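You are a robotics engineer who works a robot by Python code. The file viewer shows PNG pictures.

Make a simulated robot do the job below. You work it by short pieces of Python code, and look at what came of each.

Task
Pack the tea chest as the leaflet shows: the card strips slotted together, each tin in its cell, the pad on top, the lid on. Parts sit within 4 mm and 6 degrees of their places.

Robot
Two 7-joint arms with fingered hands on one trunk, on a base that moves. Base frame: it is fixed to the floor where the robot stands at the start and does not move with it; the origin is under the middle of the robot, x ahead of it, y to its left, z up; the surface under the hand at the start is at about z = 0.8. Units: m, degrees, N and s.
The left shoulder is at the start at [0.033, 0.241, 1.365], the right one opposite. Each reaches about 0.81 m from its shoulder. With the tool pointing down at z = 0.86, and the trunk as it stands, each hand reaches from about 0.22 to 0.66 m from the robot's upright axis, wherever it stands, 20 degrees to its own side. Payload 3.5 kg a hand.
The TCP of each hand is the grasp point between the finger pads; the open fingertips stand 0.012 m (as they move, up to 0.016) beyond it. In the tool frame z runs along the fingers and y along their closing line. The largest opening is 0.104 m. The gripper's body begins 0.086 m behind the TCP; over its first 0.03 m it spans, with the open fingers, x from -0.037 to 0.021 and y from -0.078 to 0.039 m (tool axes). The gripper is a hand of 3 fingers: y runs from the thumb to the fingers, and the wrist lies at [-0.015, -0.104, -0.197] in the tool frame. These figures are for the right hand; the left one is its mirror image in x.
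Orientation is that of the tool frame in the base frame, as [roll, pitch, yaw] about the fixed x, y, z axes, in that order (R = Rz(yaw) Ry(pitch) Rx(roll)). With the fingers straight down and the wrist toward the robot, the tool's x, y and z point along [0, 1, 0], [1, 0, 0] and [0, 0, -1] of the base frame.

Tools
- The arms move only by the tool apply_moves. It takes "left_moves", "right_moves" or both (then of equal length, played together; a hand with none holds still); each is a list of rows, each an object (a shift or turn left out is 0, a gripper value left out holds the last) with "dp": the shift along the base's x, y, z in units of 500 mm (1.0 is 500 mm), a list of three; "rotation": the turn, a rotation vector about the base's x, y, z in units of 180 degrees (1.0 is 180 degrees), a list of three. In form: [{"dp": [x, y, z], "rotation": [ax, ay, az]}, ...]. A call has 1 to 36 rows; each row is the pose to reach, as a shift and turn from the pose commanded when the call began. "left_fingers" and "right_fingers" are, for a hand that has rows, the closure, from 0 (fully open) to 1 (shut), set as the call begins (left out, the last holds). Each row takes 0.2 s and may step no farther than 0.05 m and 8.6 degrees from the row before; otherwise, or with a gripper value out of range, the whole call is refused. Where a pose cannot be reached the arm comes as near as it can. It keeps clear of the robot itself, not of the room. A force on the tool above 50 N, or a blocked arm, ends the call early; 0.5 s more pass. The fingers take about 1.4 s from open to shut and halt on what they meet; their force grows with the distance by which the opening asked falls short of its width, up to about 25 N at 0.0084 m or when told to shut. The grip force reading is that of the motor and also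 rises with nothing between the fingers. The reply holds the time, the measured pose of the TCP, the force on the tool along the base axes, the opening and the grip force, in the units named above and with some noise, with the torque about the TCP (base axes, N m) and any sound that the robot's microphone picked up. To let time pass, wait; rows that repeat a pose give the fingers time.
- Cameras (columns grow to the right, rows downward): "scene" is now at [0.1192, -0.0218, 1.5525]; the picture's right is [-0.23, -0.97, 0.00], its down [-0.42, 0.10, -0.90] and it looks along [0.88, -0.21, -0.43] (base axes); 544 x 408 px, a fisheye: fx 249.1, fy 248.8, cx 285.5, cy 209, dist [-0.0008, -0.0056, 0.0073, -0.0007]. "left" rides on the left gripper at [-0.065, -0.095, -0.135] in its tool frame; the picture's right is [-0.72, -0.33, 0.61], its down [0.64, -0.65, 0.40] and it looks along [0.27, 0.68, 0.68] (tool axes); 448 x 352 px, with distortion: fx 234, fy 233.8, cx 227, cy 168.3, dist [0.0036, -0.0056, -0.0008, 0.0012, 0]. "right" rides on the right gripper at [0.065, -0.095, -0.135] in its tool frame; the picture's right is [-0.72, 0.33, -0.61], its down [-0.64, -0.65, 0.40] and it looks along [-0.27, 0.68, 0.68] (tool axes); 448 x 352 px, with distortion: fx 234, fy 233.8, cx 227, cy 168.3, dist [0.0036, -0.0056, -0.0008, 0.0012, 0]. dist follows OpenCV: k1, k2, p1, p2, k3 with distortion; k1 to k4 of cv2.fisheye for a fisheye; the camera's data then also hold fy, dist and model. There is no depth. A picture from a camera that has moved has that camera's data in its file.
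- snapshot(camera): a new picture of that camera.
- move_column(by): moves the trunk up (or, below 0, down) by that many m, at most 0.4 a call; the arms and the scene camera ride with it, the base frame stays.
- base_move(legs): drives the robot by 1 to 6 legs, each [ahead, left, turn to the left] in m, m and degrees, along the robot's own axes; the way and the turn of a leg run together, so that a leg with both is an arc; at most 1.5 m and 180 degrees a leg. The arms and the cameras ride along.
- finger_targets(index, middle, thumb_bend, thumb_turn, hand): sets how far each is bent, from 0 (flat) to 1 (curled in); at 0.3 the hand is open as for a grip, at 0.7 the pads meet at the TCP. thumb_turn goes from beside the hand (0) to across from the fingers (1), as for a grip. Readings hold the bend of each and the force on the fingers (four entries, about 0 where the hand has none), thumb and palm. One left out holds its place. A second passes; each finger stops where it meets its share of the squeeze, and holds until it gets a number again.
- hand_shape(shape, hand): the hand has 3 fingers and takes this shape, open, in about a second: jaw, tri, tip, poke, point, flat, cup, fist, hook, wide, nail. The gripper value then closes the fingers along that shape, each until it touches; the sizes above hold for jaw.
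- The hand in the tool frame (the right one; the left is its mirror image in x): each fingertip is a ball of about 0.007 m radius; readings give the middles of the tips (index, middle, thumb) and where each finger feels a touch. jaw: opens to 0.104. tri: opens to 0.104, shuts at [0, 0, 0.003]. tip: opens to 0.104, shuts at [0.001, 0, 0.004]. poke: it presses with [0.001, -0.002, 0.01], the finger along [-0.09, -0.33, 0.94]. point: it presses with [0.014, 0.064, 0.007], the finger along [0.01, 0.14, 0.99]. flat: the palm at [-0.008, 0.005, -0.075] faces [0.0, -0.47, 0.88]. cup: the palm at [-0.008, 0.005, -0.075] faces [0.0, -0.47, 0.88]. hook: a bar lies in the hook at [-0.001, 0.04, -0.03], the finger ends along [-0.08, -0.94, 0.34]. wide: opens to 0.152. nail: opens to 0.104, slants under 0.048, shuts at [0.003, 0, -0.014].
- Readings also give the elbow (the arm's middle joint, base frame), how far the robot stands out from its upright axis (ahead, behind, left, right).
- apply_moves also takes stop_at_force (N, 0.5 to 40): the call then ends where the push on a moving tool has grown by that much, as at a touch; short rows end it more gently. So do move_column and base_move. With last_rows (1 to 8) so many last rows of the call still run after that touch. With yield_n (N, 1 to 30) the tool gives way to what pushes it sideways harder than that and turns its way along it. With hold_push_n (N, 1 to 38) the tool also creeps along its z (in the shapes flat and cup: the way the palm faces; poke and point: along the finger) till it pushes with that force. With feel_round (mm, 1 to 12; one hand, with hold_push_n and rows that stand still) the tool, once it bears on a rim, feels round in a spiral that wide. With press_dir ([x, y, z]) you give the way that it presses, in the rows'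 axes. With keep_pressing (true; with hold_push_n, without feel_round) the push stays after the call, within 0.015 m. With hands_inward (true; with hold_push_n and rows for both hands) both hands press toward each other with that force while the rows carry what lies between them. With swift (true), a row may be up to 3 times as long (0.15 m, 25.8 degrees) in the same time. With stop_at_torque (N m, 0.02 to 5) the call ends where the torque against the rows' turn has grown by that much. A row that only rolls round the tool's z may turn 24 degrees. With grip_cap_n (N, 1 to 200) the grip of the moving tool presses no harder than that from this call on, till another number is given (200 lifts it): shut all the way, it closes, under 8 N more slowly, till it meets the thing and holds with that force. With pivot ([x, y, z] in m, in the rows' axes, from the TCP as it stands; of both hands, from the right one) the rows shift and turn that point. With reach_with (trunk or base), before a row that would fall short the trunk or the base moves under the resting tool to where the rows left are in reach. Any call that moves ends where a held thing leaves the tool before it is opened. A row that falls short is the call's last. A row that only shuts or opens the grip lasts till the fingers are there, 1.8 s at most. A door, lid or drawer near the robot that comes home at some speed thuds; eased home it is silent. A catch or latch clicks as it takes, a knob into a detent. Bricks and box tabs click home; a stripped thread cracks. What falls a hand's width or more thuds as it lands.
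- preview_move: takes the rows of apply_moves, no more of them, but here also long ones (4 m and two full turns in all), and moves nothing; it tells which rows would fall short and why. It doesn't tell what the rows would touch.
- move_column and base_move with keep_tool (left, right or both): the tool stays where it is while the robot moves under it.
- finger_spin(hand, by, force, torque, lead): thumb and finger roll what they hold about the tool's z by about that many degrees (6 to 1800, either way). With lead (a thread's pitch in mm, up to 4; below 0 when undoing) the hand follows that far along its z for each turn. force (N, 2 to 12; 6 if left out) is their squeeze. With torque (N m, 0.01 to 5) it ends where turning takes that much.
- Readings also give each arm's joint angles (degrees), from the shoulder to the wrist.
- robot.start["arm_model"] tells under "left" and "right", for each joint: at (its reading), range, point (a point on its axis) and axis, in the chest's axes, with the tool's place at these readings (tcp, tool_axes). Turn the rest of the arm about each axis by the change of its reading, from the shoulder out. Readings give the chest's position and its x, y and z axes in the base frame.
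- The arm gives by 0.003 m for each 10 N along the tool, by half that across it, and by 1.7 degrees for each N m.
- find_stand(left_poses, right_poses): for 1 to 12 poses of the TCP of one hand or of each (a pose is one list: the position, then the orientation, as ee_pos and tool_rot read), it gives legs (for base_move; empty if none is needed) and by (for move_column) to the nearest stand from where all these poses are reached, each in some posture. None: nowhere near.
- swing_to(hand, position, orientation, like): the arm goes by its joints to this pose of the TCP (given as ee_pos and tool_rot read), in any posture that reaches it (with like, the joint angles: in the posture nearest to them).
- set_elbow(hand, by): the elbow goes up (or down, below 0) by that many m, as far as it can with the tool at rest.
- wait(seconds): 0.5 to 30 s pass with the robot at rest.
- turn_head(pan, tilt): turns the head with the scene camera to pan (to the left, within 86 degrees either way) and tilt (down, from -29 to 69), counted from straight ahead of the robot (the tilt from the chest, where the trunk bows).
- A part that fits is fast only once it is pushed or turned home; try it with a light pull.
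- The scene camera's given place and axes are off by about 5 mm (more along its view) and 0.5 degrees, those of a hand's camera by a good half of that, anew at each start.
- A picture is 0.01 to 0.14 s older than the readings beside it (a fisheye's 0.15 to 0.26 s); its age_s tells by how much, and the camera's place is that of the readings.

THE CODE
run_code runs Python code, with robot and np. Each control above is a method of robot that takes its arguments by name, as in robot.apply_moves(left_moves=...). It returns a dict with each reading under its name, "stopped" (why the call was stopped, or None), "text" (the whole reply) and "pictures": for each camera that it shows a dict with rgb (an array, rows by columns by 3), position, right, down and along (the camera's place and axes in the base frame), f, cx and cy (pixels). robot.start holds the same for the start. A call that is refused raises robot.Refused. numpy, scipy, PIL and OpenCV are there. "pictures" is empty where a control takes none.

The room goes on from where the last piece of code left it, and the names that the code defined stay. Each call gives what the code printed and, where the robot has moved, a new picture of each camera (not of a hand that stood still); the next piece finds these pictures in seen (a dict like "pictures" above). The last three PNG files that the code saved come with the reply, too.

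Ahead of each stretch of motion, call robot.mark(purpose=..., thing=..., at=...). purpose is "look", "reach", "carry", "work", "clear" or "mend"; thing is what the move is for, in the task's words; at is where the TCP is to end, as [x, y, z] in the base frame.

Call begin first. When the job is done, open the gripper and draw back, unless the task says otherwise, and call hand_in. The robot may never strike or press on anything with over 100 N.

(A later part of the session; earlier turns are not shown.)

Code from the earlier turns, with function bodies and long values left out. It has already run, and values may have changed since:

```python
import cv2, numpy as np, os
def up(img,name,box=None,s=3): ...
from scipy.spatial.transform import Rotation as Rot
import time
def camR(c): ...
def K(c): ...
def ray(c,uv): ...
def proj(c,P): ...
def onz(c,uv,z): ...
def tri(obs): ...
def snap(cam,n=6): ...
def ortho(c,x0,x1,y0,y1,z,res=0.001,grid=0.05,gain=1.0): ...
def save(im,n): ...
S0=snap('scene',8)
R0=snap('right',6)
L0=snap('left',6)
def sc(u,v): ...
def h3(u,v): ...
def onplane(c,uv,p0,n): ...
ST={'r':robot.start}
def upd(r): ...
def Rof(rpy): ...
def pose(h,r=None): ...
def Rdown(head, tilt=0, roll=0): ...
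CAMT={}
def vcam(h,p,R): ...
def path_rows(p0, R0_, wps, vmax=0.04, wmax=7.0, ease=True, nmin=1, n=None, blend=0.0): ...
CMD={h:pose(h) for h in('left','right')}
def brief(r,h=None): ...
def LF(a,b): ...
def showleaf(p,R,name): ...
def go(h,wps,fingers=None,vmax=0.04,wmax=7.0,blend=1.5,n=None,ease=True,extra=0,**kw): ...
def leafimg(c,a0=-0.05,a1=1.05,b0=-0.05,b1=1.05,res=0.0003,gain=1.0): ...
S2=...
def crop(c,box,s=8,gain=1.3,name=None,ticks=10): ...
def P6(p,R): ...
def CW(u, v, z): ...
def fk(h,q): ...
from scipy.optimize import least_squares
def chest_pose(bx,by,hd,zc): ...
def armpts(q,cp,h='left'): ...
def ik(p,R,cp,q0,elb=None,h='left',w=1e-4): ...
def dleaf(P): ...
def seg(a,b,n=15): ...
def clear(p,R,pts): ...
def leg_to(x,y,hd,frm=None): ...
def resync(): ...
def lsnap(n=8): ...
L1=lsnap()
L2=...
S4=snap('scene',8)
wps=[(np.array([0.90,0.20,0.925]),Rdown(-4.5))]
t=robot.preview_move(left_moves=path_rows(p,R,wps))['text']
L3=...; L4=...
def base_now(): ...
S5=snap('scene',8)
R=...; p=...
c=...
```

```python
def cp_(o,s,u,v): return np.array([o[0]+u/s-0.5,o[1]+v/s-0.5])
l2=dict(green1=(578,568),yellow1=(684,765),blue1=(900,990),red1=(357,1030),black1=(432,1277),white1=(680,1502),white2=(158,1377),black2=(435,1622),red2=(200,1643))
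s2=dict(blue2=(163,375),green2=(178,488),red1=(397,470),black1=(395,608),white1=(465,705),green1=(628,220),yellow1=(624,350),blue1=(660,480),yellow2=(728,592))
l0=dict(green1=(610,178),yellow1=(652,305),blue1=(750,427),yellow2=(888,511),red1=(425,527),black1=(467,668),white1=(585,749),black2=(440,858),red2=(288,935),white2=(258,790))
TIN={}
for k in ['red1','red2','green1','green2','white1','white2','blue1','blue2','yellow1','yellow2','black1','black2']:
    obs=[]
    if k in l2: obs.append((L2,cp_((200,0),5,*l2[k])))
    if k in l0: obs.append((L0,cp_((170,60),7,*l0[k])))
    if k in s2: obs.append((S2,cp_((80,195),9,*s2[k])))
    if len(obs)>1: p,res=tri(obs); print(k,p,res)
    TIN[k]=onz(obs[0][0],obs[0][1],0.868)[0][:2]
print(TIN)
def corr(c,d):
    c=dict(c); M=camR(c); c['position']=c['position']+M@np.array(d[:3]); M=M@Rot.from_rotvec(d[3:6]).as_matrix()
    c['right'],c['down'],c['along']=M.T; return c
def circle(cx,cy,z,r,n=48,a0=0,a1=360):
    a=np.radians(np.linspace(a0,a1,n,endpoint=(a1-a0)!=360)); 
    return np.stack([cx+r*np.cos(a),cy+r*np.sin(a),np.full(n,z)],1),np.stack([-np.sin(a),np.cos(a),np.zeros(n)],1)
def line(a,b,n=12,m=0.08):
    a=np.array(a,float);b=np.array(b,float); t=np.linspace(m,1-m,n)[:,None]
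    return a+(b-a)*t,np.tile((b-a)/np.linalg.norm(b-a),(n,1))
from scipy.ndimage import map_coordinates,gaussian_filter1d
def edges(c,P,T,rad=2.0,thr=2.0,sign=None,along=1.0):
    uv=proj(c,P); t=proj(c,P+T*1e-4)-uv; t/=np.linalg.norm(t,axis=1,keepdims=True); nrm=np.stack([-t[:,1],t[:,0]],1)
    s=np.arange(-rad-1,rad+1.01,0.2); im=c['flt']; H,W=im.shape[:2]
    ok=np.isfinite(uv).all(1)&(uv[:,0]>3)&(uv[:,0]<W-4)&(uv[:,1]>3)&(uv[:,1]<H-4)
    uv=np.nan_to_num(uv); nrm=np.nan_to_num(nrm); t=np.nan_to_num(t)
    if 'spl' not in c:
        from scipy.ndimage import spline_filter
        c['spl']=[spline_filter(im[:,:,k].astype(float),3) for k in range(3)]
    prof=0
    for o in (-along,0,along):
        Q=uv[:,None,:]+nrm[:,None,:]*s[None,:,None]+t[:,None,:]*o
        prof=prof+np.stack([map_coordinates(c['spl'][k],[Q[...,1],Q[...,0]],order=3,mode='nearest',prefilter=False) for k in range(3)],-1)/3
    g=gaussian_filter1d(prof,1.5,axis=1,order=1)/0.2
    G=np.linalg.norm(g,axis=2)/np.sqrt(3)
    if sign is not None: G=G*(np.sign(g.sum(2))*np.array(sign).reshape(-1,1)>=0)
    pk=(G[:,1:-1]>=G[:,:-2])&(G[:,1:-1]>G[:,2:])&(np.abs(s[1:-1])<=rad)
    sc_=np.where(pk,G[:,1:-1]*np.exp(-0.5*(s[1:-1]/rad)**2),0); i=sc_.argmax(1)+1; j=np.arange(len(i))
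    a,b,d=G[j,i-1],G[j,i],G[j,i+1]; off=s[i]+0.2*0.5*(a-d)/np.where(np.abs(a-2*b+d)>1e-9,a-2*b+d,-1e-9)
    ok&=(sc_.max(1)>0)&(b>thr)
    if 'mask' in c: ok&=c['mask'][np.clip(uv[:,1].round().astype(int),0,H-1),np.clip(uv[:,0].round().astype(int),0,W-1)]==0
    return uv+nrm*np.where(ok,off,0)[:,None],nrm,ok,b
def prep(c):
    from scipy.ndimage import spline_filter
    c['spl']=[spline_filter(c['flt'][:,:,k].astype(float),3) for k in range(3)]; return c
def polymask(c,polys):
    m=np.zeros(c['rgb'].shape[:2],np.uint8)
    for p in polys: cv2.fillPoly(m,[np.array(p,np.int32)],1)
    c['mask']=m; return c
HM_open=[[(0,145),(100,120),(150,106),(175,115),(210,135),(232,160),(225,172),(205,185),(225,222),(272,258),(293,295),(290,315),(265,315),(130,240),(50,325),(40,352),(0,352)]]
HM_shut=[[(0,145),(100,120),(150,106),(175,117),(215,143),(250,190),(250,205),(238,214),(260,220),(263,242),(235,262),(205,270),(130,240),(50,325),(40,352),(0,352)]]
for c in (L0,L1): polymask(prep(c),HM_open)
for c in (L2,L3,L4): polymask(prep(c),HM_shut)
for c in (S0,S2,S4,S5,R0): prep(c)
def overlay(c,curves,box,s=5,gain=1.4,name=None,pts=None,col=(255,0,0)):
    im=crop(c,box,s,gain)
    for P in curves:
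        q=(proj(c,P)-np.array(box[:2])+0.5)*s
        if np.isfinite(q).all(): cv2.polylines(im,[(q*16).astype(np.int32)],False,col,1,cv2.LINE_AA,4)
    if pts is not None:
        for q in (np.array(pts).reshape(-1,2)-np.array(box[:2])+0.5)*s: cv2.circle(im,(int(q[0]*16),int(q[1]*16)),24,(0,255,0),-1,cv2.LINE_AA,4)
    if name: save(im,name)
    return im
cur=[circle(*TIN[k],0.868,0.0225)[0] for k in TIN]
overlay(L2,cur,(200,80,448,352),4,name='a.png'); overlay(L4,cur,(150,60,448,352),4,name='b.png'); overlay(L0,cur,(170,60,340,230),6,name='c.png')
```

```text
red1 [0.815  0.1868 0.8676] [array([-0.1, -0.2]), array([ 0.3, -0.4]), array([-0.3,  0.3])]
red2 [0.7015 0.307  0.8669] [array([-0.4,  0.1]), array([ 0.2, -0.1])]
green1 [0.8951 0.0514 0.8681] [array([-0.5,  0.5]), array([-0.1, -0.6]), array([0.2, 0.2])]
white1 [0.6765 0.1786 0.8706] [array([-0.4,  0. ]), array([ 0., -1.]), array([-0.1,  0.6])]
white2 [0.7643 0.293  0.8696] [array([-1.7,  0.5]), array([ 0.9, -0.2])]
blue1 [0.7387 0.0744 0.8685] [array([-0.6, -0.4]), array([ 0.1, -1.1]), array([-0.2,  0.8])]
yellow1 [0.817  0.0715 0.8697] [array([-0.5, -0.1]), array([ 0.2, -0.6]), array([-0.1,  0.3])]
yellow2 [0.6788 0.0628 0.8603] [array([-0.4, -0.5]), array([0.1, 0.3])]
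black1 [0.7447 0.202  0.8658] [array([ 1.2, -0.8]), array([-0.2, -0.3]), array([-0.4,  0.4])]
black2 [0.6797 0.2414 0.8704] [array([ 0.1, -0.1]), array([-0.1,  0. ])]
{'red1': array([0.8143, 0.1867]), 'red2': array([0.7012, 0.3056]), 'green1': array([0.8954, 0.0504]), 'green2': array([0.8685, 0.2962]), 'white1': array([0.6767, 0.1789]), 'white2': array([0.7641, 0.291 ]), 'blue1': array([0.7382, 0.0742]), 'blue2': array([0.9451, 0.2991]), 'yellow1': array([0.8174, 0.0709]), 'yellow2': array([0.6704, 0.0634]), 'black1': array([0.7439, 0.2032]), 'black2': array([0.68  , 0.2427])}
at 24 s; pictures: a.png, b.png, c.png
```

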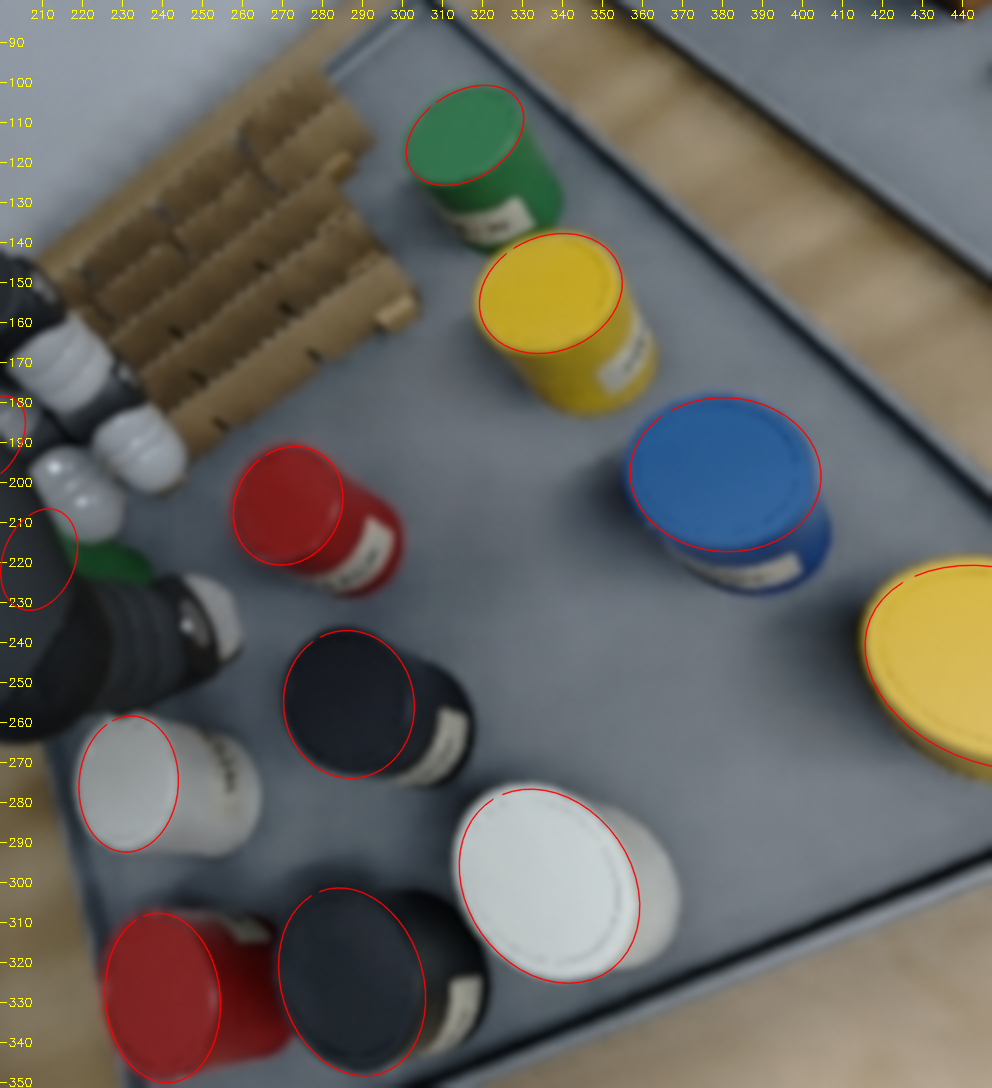

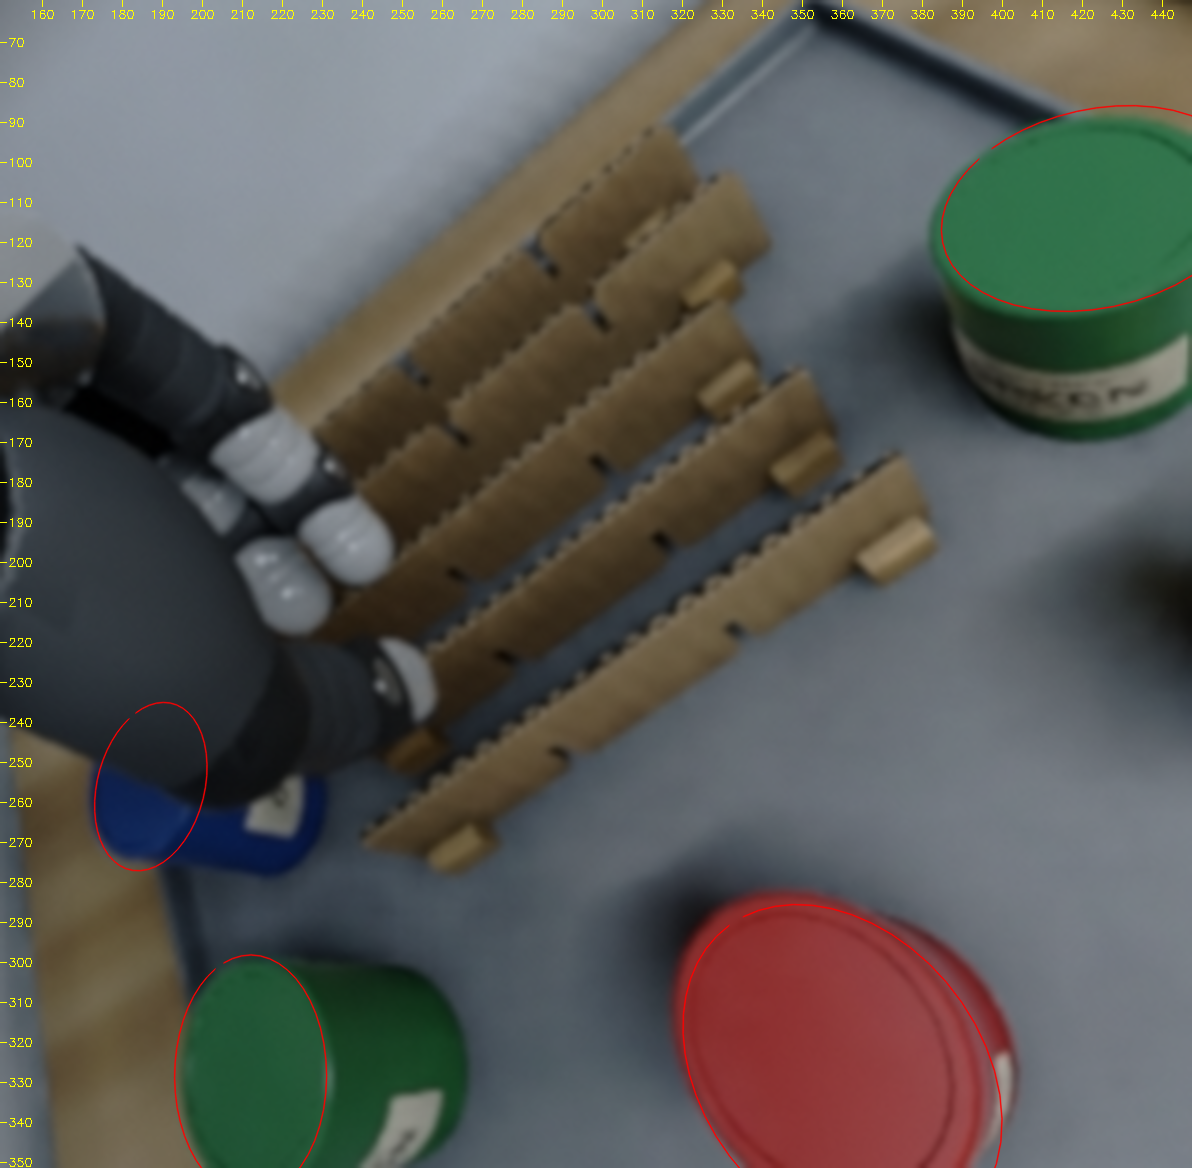

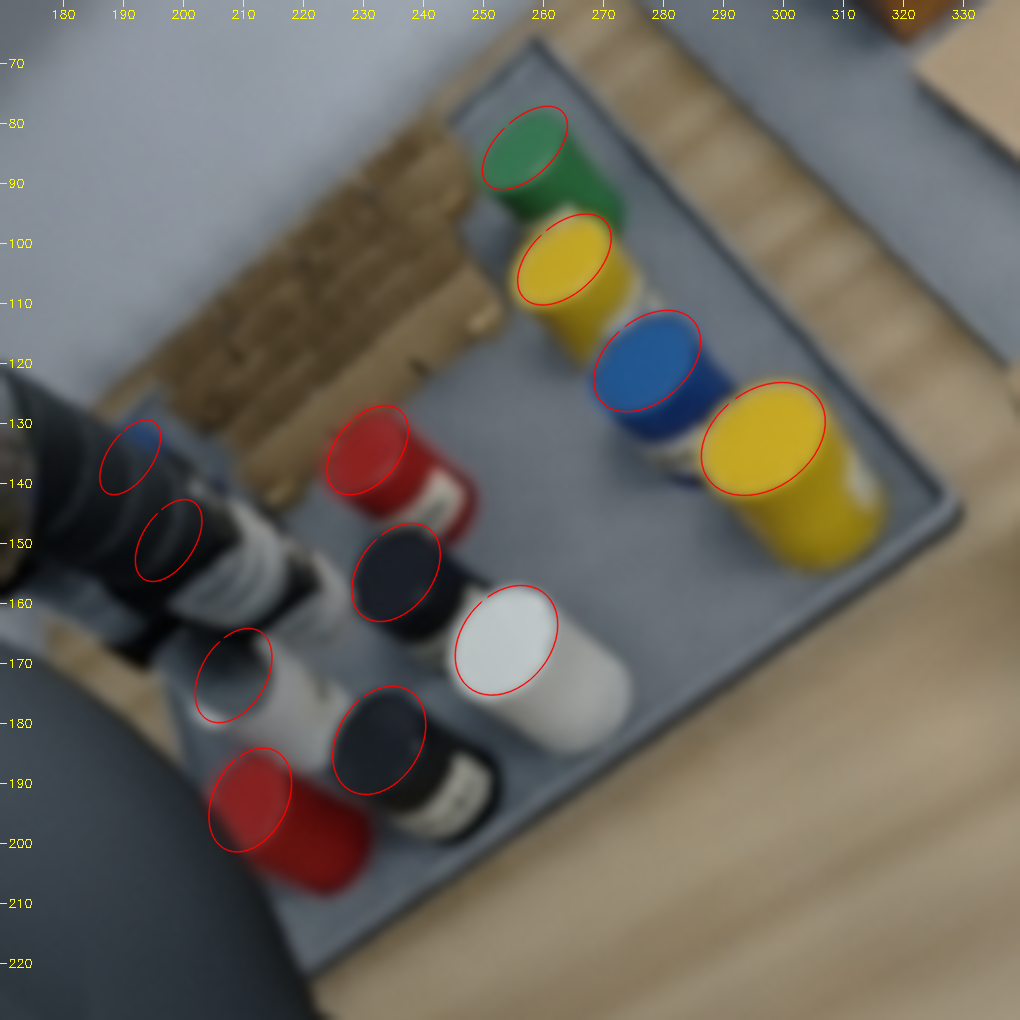

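```python
def fit(model,x0,prior,rads=(3,2,1.5,1.2),thr=2.5,fs=0.3,extra=None,verbose=True):
    # model(x)-> list of (cam,P,T,weight[,sign]); prior: dict name->sigma (None/absent = fixed)
    keys=[k for k in x0 if k in prior]; xi=dict(x0)
    sizes=[np.size(x0[k]) for k in keys]
    def pack(x): return np.concatenate([np.ravel(x[k]) for k in keys]).astype(float)
    def unpack(v):
        x=dict(x0);i=0
        for k,s in zip(keys,sizes):
            x[k]=v[i:i+s] if np.ndim(x0[k]) else v[i]; i+=s
        return x
    v0=pack(x0); sg=np.concatenate([np.broadcast_to(prior[k],(s,)) for k,s in zip(keys,sizes)]).astype(float)
    v=v0.copy()
    for rad in rads:
        M=model(unpack(v)); E=[edges(m[0],m[1],m[2],rad,thr,m[4] if len(m)>4 else None) for m in M]
        def res(z,raw=False):
            x=unpack(v0+z*sg); out=[]
            for m,(q,n,ok,g) in zip(model(x),E):
                d=np.nan_to_num(((proj(m[0],m[1])-q)*n).sum(1))[ok]
                out.append(d if raw else m[3]*np.sign(d)*np.sqrt(np.log1p((d/fs)**2)))
            if raw: return out
            if extra: out.append(extra(x))
            return np.concatenate(out+[z])
        s=least_squares(res,(v-v0)/sg,diff_step=None,x_scale='jac',max_nfev=25); v=v0+s.x*sg
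    cov=np.linalg.inv(s.jac.T@s.jac); sd=unpack(np.sqrt(np.diag(cov))*sg); rr=res(s.x,True)
    a=np.concatenate(rr)
    if verbose: print('n',len(a),'med|r|',np.median(np.abs(a)).round(3),'cost',round(s.cost,1))
    return unpack(v),{k:sd[k] for k in keys},E,rr
def tipcirc(c0,c,tips_tool,idx,rad=0.0072):
    pass
views={'L0':(L0,'L',['green1','yellow1','blue1','yellow2','red1','black1','white1','black2','red2']),
 'L2':(L2,'L',['green1','yellow1','blue1','yellow2','red1','black1','white1','black2','red2','white2']),
 'L4':(L4,'L',['green1','red1','green2','blue2']),
 'R0':(R0,'R',['green1','yellow1','blue1','yellow2']),
 'S0':(S0,'S',['green1','yellow1','blue1','yellow2','red1','black1','white1','blue2','green2']),
 'S2':(S2,'S',['green1','yellow1','blue1','yellow2','red1','black1','white1','blue2','green2']),
 'S5':(S5,'S',['green1','yellow1','blue1','yellow2','red1','blue2'])}
def mtin(x):
    out=[]
    for vn,(c,t,ks) in views.items():
        cc=corr(c,x[t]+x['d'+vn]); cs=[circle(*x[k],x['zt'],x['r'],32) for k in ks]
        out.append((cc,np.vstack([a for a,b in cs]),np.vstack([b for a,b in cs]),0.5))
    return out
x0={k:TIN[k] for k in TIN}; x0.update(zt=0.868,r=0.0228,L=np.zeros(6),R=np.zeros(6),S=np.zeros(6))
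pr={k:0.01 for k in TIN}; pr.update(zt=0.01,r=0.003,L=[.002]*3+[.004]*3,R=[.002]*3+[.004]*3,S=[.004]*3+[.008]*3)
for vn in views: x0['d'+vn]=np.zeros(6); pr['d'+vn]=[.0002]*3+[.0004]*3
t0=time.time(); X,sd,E,rr=fit(mtin,x0,pr,rads=(3,2,1.2)); print(time.time()-t0)
for k in X: print(k,X[k],sd[k])
print([np.median(np.abs(a)).round(2) for a in rr])
```

```text
n 1421 med|r| 0.175 cost 106.0
35.84845471382141
red1 [0.8166 0.1886] [0.0011 0.0011]
red2 [0.7021 0.3097] [0.0012 0.0012]
green1 [0.8976 0.0513] [0.0012 0.0011]
green2 [0.8683 0.2986] [0.0012 0.0012]
white1 [0.6779 0.1811] [0.0011 0.0011]
white2 [0.7655 0.2941] [0.0012 0.0012]
blue1 [0.7399 0.0748] [0.0011 0.0011]
blue2 [0.9508 0.3033] [0.0013 0.0013]
yellow1 [0.8196 0.0716] [0.0012 0.0011]
yellow2 [0.6718 0.0626] [0.0011 0.0011]
black1 [0.7453 0.2045] [0.0011 0.0011]
black2 [0.6808 0.2457] [0.0011 0.0012]
zt 0.8644689105610839 0.0016286037197993175
r 0.02284174763678581 5.525071901850869e-05
L [-0.0011  0.0007 -0.0006  0.0003  0.0029  0.0004] [0.0012 0.0012 0.0015 0.001  0.0014 0.0018]
R [-0.0003  0.0023  0.0015 -0.0059  0.001  -0.0036] [0.0017 0.0015 0.0016 0.0022 0.0028 0.003 ]
S [-0.0008  0.0027 -0.0069 -0.0009  0.0065  0.0023] [0.0016 0.0016 0.0014 0.0017 0.0018 0.0011]
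dL0 [ 0.0001 -0.0001 -0.0001  0.0002  0.0001  0.    ] [0.0002 0.0002 0.0002 0.0004 0.0004 0.0004]
dL2 [-0.      0.0002  0.0001 -0.0002 -0.      0.0001] [0.0002 0.0002 0.0002 0.0004 0.0004 0.0004]
dL4 [-0.0001 -0.0001 -0.0001  0.     -0.0001 -0.0001] [0.0002 0.0002 0.0002 0.0004 0.0004 0.0004]
dR0 [-0.      0.      0.     -0.0001  0.     -0.    ] [0.0002 0.0002 0.0002 0.0004 0.0004 0.0004]
dS0 [ 0.0001  0.      0.     -0.      0.0003 -0.0001] [0.0002 0.0002 0.0002 0.0004 0.0004 0.0004]
dS2 [-0.0001 -0.     -0.      0.     -0.0002  0.0001] [0.0002 0.0002 0.0002 0.0004 0.0004 0.0004]
dS5 [-0.  0. -0. -0. -0.  0.] [0.0002 0.0002 0.0002 0.0004 0.0004 0.0004]
[np.float64(0.19), np.float64(0.16), np.float64(0.18), np.float64(0.14), np.float64(0.18), np.float64(0.16), np.float64(0.2)]
at 24 s; pictures: none, as the robot has not moved
```

```python
CAL={'L':X['L'].copy(),'R':X['R'].copy(),'S':X['S'].copy()}
for k in TIN: TIN[k]=X[k].copy()
def LC(c): return corr(c,CAL['L'])
def SC(c): return corr(c,CAL['S'])
a4=lambda u,v:cp_((150,40),5,u,v); a2=lambda u,v:cp_((200,0),5,u,v)
for nm,q4,q2 in [('S1 slotR',(916,885),(392,843)),('S1 slotL',(697,1042),(276,931)),('S2 R',(825,773),(356,785)),('S2 L',(627,919),(245,872)),('S3 R',(745,675),(324,732)),('S3 L',(567,817),(219,816)),('LF botR',(965,405),(468,574)),('S1 topR',(1125,665),(490,718)),('LB topR',(828,256),(395,482)),('LF slot1',(757,505),(341,632)),('LB slot2',(510,552),(200,662))]:
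    print(nm,tri([(LC(L4),a4(*q4)),(LC(L2),a2(*q2))]))
for z in (0.828,0.832,0.836):
    print(z,onz(LC(L4),[a4(*q) for q in [(828,256),(672,400),(505,545),(915,315),(738,480),(555,622),(902,475),(1003,560),(1125,665),(452,1148)]],z))
def ball(c,p,r=0.007,n=40):
    d=p-c['position']; d/=np.linalg.norm(d); u=np.cross(d,[0,0,1.]); u/=np.linalg.norm(u); v=np.cross(d,u)
    a=np.linspace(0,2*np.pi,n); return p+r*(np.outer(np.cos(a),u)+np.outer(np.sin(a),v))
def truepose(c):
    M=camR(c)@NOM[1].T; return c['position']-M@NOM[0],Rot.from_matrix(M)
Ms=Rot.from_matrix([c['tcp'][1].inv().as_matrix()@camR(c) for c in (L0,L1,L2,L3,L4)]).mean().as_matrix()
NOM=(np.array([-0.065,-0.095,-0.135]),Ms); print(Ms)
L0['rd']=robot.start
ims=[]
for c in (L0,L4):
    p,R=truepose(c); print(p-c['tcp'][0])
    ims.append(overlay(LC(c),[ball(c,p+R.apply(t)) for t in c['rd']['left_fingertips']],(180,140,300,320),6,1.6))
save(np.hstack(ims),'a.png')
```

```text
S1 slotR (array([0.8942, 0.1534, 0.82  ]), [array([ 0.2, -0.3]), array([-0.1,  0.1])])
S1 slotL (array([0.8983, 0.2086, 0.8182]), [array([ 0.4, -0.4]), array([-0.2,  0.2])])
S2 R (array([0.9225, 0.151 , 0.8241]), [array([ 0.2, -0.3]), array([-0.1,  0.1])])
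S2 L (array([0.9293, 0.2063, 0.8194]), [array([-0.1,  0.1]), array([ 0.1, -0.1])])
S3 R (array([0.9532, 0.1487, 0.8248]), [array([ 0.1, -0.3]), array([-0.1,  0.2])])
S3 L (array([0.9577, 0.2029, 0.8235]), [array([ 0., -0.]), array([-0., -0.])])
LF botR (array([0.976 , 0.069 , 0.8134]), [array([ 0. , -1.1]), array([-0. ,  0.6])])
S1 topR (array([0.8935, 0.0999, 0.8396]), [array([ 0.3, -0.9]), array([-0.2,  0.4])])
LB topR (array([1.0153, 0.0653, 0.8406]), [array([-0.1, -0.6]), array([0.1, 0.3])])
LF slot1 (array([0.9815, 0.1191, 0.8316]), [array([ 0.1, -0.5]), array([-0. ,  0.3])])
LB slot2 (array([1.0247, 0.1716, 0.8341]), [array([-0.1,  0.5]), array([ 0.1, -0.3])])
0.828 [[1.0267 0.0614 0.828 ]
 [1.0292 0.1129 0.828 ]
 [1.0346 0.1715 0.828 ]
 [0.9929 0.0632 0.828 ]
 [0.9936 0.1176 0.828 ]
 [1.0014 0.1745 0.828 ]
 [0.9622 0.0941 0.828 ]
 [0.9303 0.0961 0.828 ]
 [0.898  0.0983 0.828 ]
 [0.9107 0.2671 0.828 ]]
0.832 [[1.0228 0.0628 0.832 ]
 [1.0252 0.1134 0.832 ]
 [1.0306 0.1711 0.832 ]
 [0.9896 0.0646 0.832 ]
 [0.9903 0.1181 0.832 ]
 [0.9979 0.1739 0.832 ]
 [0.9594 0.095  0.832 ]
 [0.9281 0.0969 0.832 ]
 [0.8963 0.0991 0.832 ]
 [0.9088 0.265  0.832 ]]
0.836 [[1.0189 0.0642 0.836 ]
 [1.0213 0.1139 0.836 ]
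 [1.0266 0.1706 0.836 ]
 [0.9863 0.066  0.836 ]
 [0.987  0.1185 0.836 ]
 [0.9945 0.1734 0.836 ]
 [0.9566 0.0958 0.836 ]
 [0.9259 0.0977 0.836 ]
 [0.8946 0.0999 0.836 ]
 [0.9069 0.2629 0.836 ]]
[[-0.7194  0.6401  0.2695]
 [-0.3258 -0.6538  0.683 ]
 [ 0.6134  0.4035  0.6789]]
[ 0.0026  0.0004 -0.0026]
[ 0.0006  0.0003 -0.0012]
at 24 s; pictures: a.png
```

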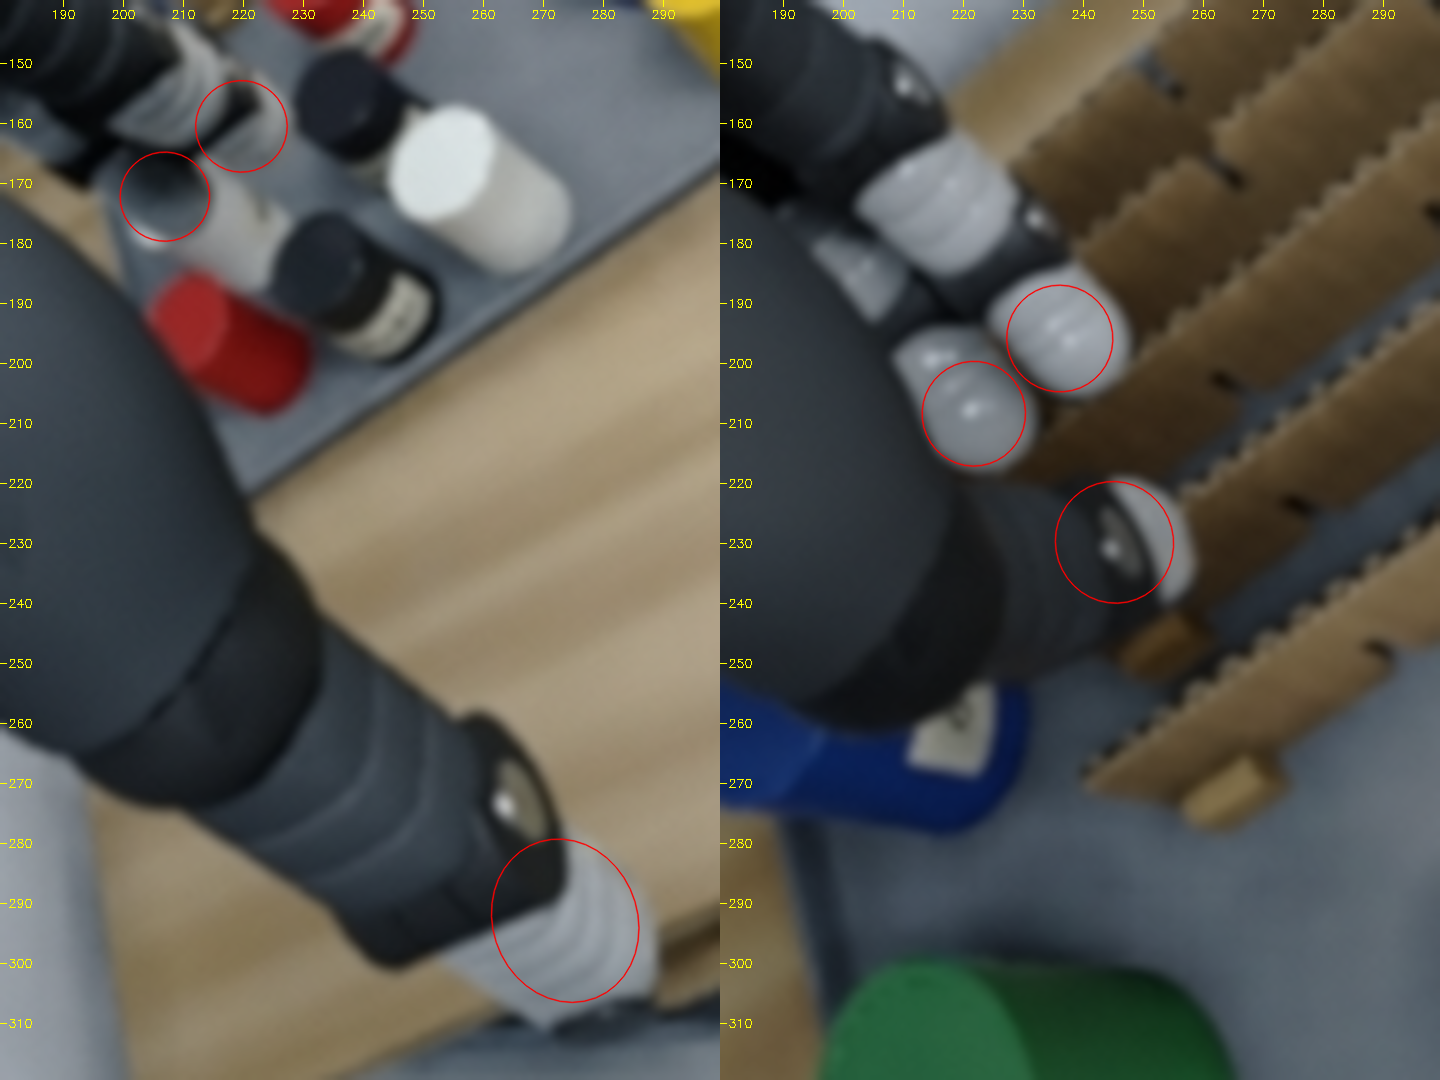

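```python
def strip_frame(x,y,z,hd,pitch=0,tilt=0):
    # origin: middle of the top edge; axes: n (face normal, away from robot), l (along, to the left), up
    R=Rot.from_euler('z',hd,degrees=True)*Rot.from_euler('x',pitch,degrees=True)*Rot.from_euler('y',tilt,degrees=True)
    return np.array([x,y,z]),R
def strip_outline(L,H,slots,upslots,sw=0.004,th=0.003,face=-1):
    n=face*th/2; pts=[]
    top=[(-L/2,0)]; bot=[(L/2,-H)]
    if upslots:
        for s in slots: top+=[(s-sw/2,0),(s-sw/2,-H/2),(s+sw/2,-H/2),(s+sw/2,0)]
    else:
        for s in slots[::-1]: bot+=[(s+sw/2,-H),(s+sw/2,-H/2),(s-sw/2,-H/2),(s-sw/2,-H)]
    o=top+[(L/2,0)]+bot+[(-L/2,-H),(-L/2,0)]
    return np.array([[n,a,b] for a,b in o])
STR={'S1':[0.8985,0.181],'S2':[0.9295,0.1785],'S3':[0.9595,0.176],'LF':[0.9915,0.173],'LB':[1.0225,0.170]}
def strips_curves(zt=0.838,H=0.032):
    cur=[]
    for k,(x,y) in STR.items():
        o,R=strip_frame(x,y,zt,-4.5)
        cur.append(o+R.apply(strip_outline(0.163,H,[-.0275,.0275],False) if k[0]=='S' else strip_outline(0.218,H,[-.055,0,.055],True)))
    return cur
overlay(LC(L4),strips_curves(),(210,70,400,290),6,1.6,'a.png')
overlay(LC(L2),strips_curves(),(200,80,320,210),8,1.6,'b.png')
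p,R=CMD['left']
for x in (1.024,0.993):
    print(robot.preview_move(left_moves=path_rows(p,R,[(np.array([x,0.19,0.875]),Rdown(-4.5)),(np.array([x,0.19,0.832]),Rdown(-4.5))]))['text'])
```

```text
every row is in reach
left fingertips at the last pose, as now bent (base frame): [[1.038, 0.184, 0.827], [1.039, 0.201, 0.827], [1.009, 0.192, 0.828]]
every row is in reach
left fingertips at the last pose, as now bent (base frame): [[1.007, 0.184, 0.827], [1.008, 0.201, 0.827], [0.978, 0.192, 0.828]]
at 24 s; pictures: scene, a.png, b.png
```

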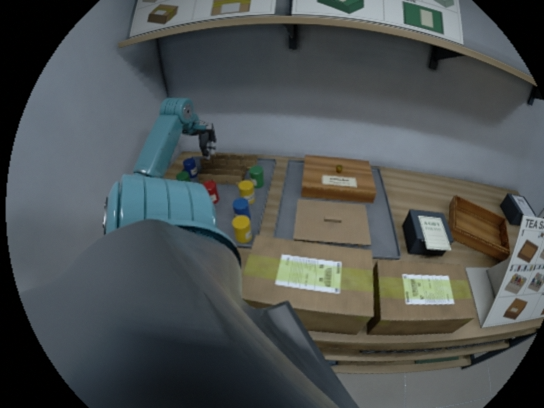

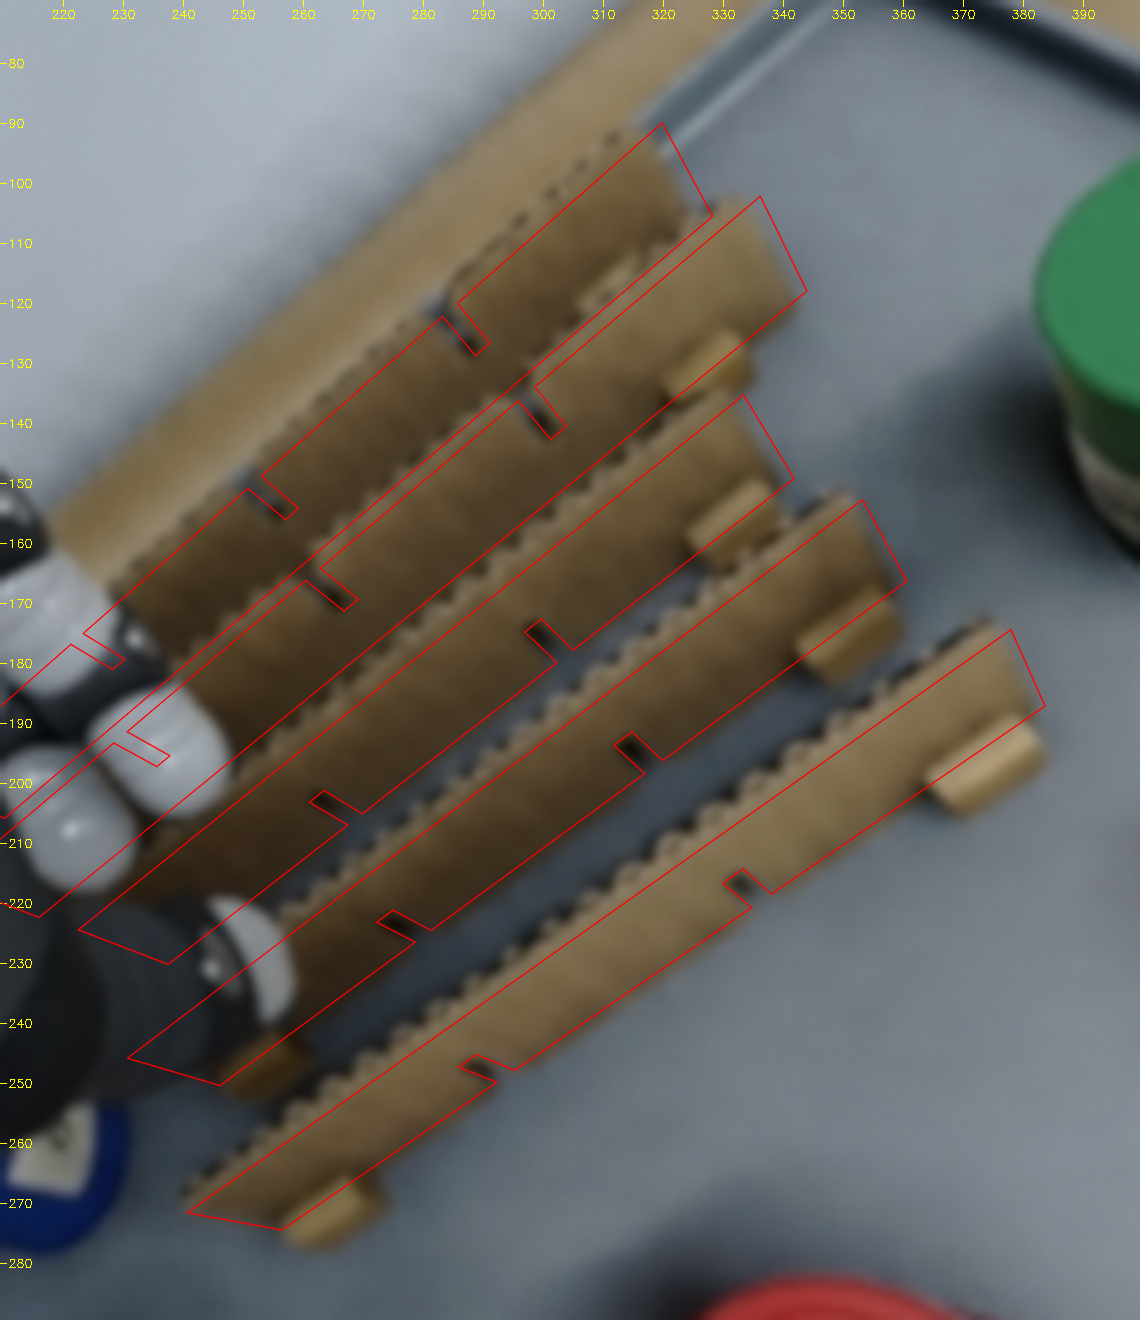

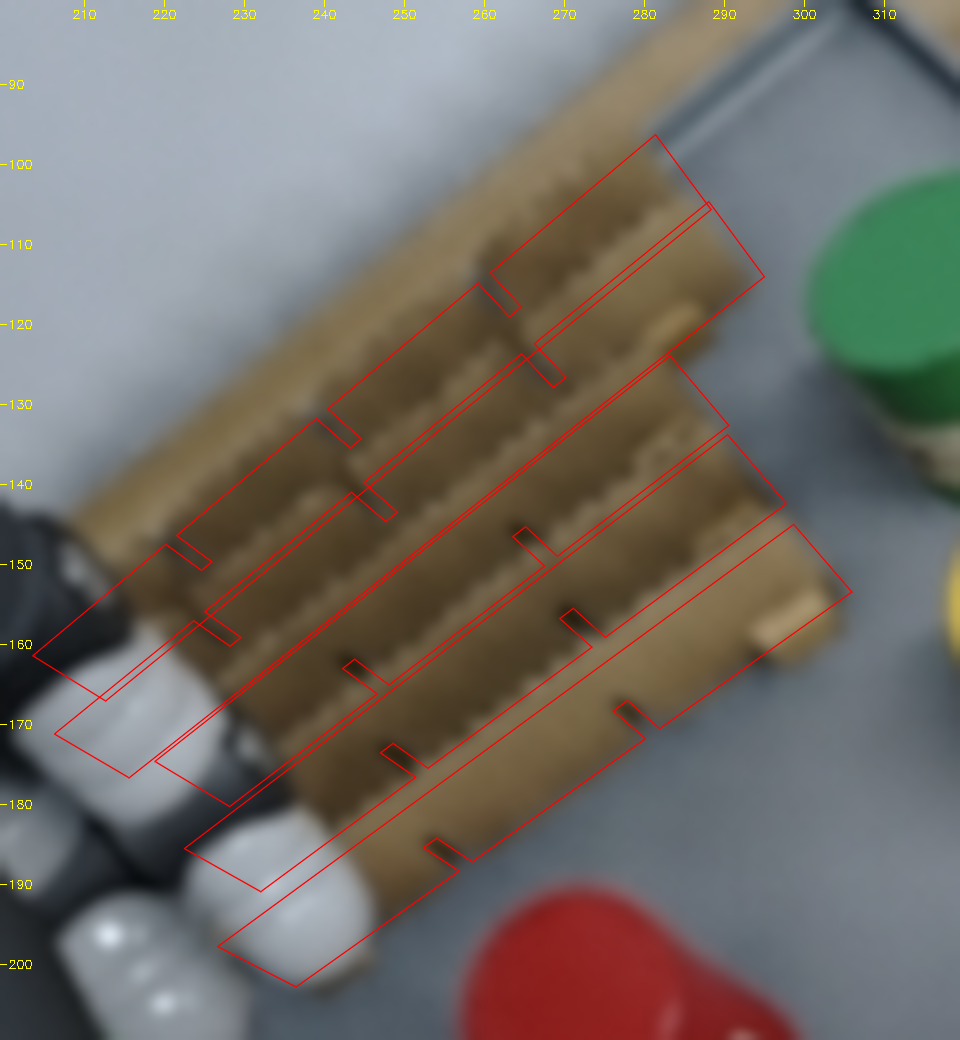

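```python
print('bench back edge',onz(LC(L4),[a4(700,260),a4(960,20),a4(400,535)],0.8))
tgt=np.array([1.023,0.189,0.866])
robot.mark(purpose='reach',thing='long card strip',at=tgt.tolist())
r=go('left',[(np.array([1.0,0.192,0.90]),Rdown(-4.5)),(tgt,Rdown(-4.5))],fingers=0.885,vmax=0.035); brief(r,'left'); print(r['left_fingertips'])
L5=polymask(prep(lsnap()),HM_shut); print(truepose(L5)[0])
overlay(LC(L5),strips_curves(),(150,80,448,352),4,1.6,'a.png')
crop(L5,(150,80,448,352),4,1.6,'b.png')
```

```text
bench back edge [[ 1.0917  0.0713  0.8   ]
 [ 1.0846 -0.0238  0.8   ]
 [ 1.102   0.2001  0.8   ]]
left p [1.0236, 0.1889, 0.8639] rot [-179.8, 0.1, 85.6] F [0.1, -0.7, 0.1] T [0.01, 0.02, -0.03] w 0.0129 gf 0.0 elb [0.6458, 0.1724, 1.0828] q [15.1, 68.9, 32.3, 31.4, 52.8, -53.7, -10.4]
t 25.9 base [0.1359, -0.0042, -59.5] chest [0.1622, -0.0475, 1.1763] stopped None
[[-0.006, 0.0135, 0.0038], [0.0109, 0.0137, 0.0038], [0.0017, -0.0146, 0.0034]]
[1.0246 0.1886 0.8658]
at 26 s; pictures: scene, left, a.png, b.png
```

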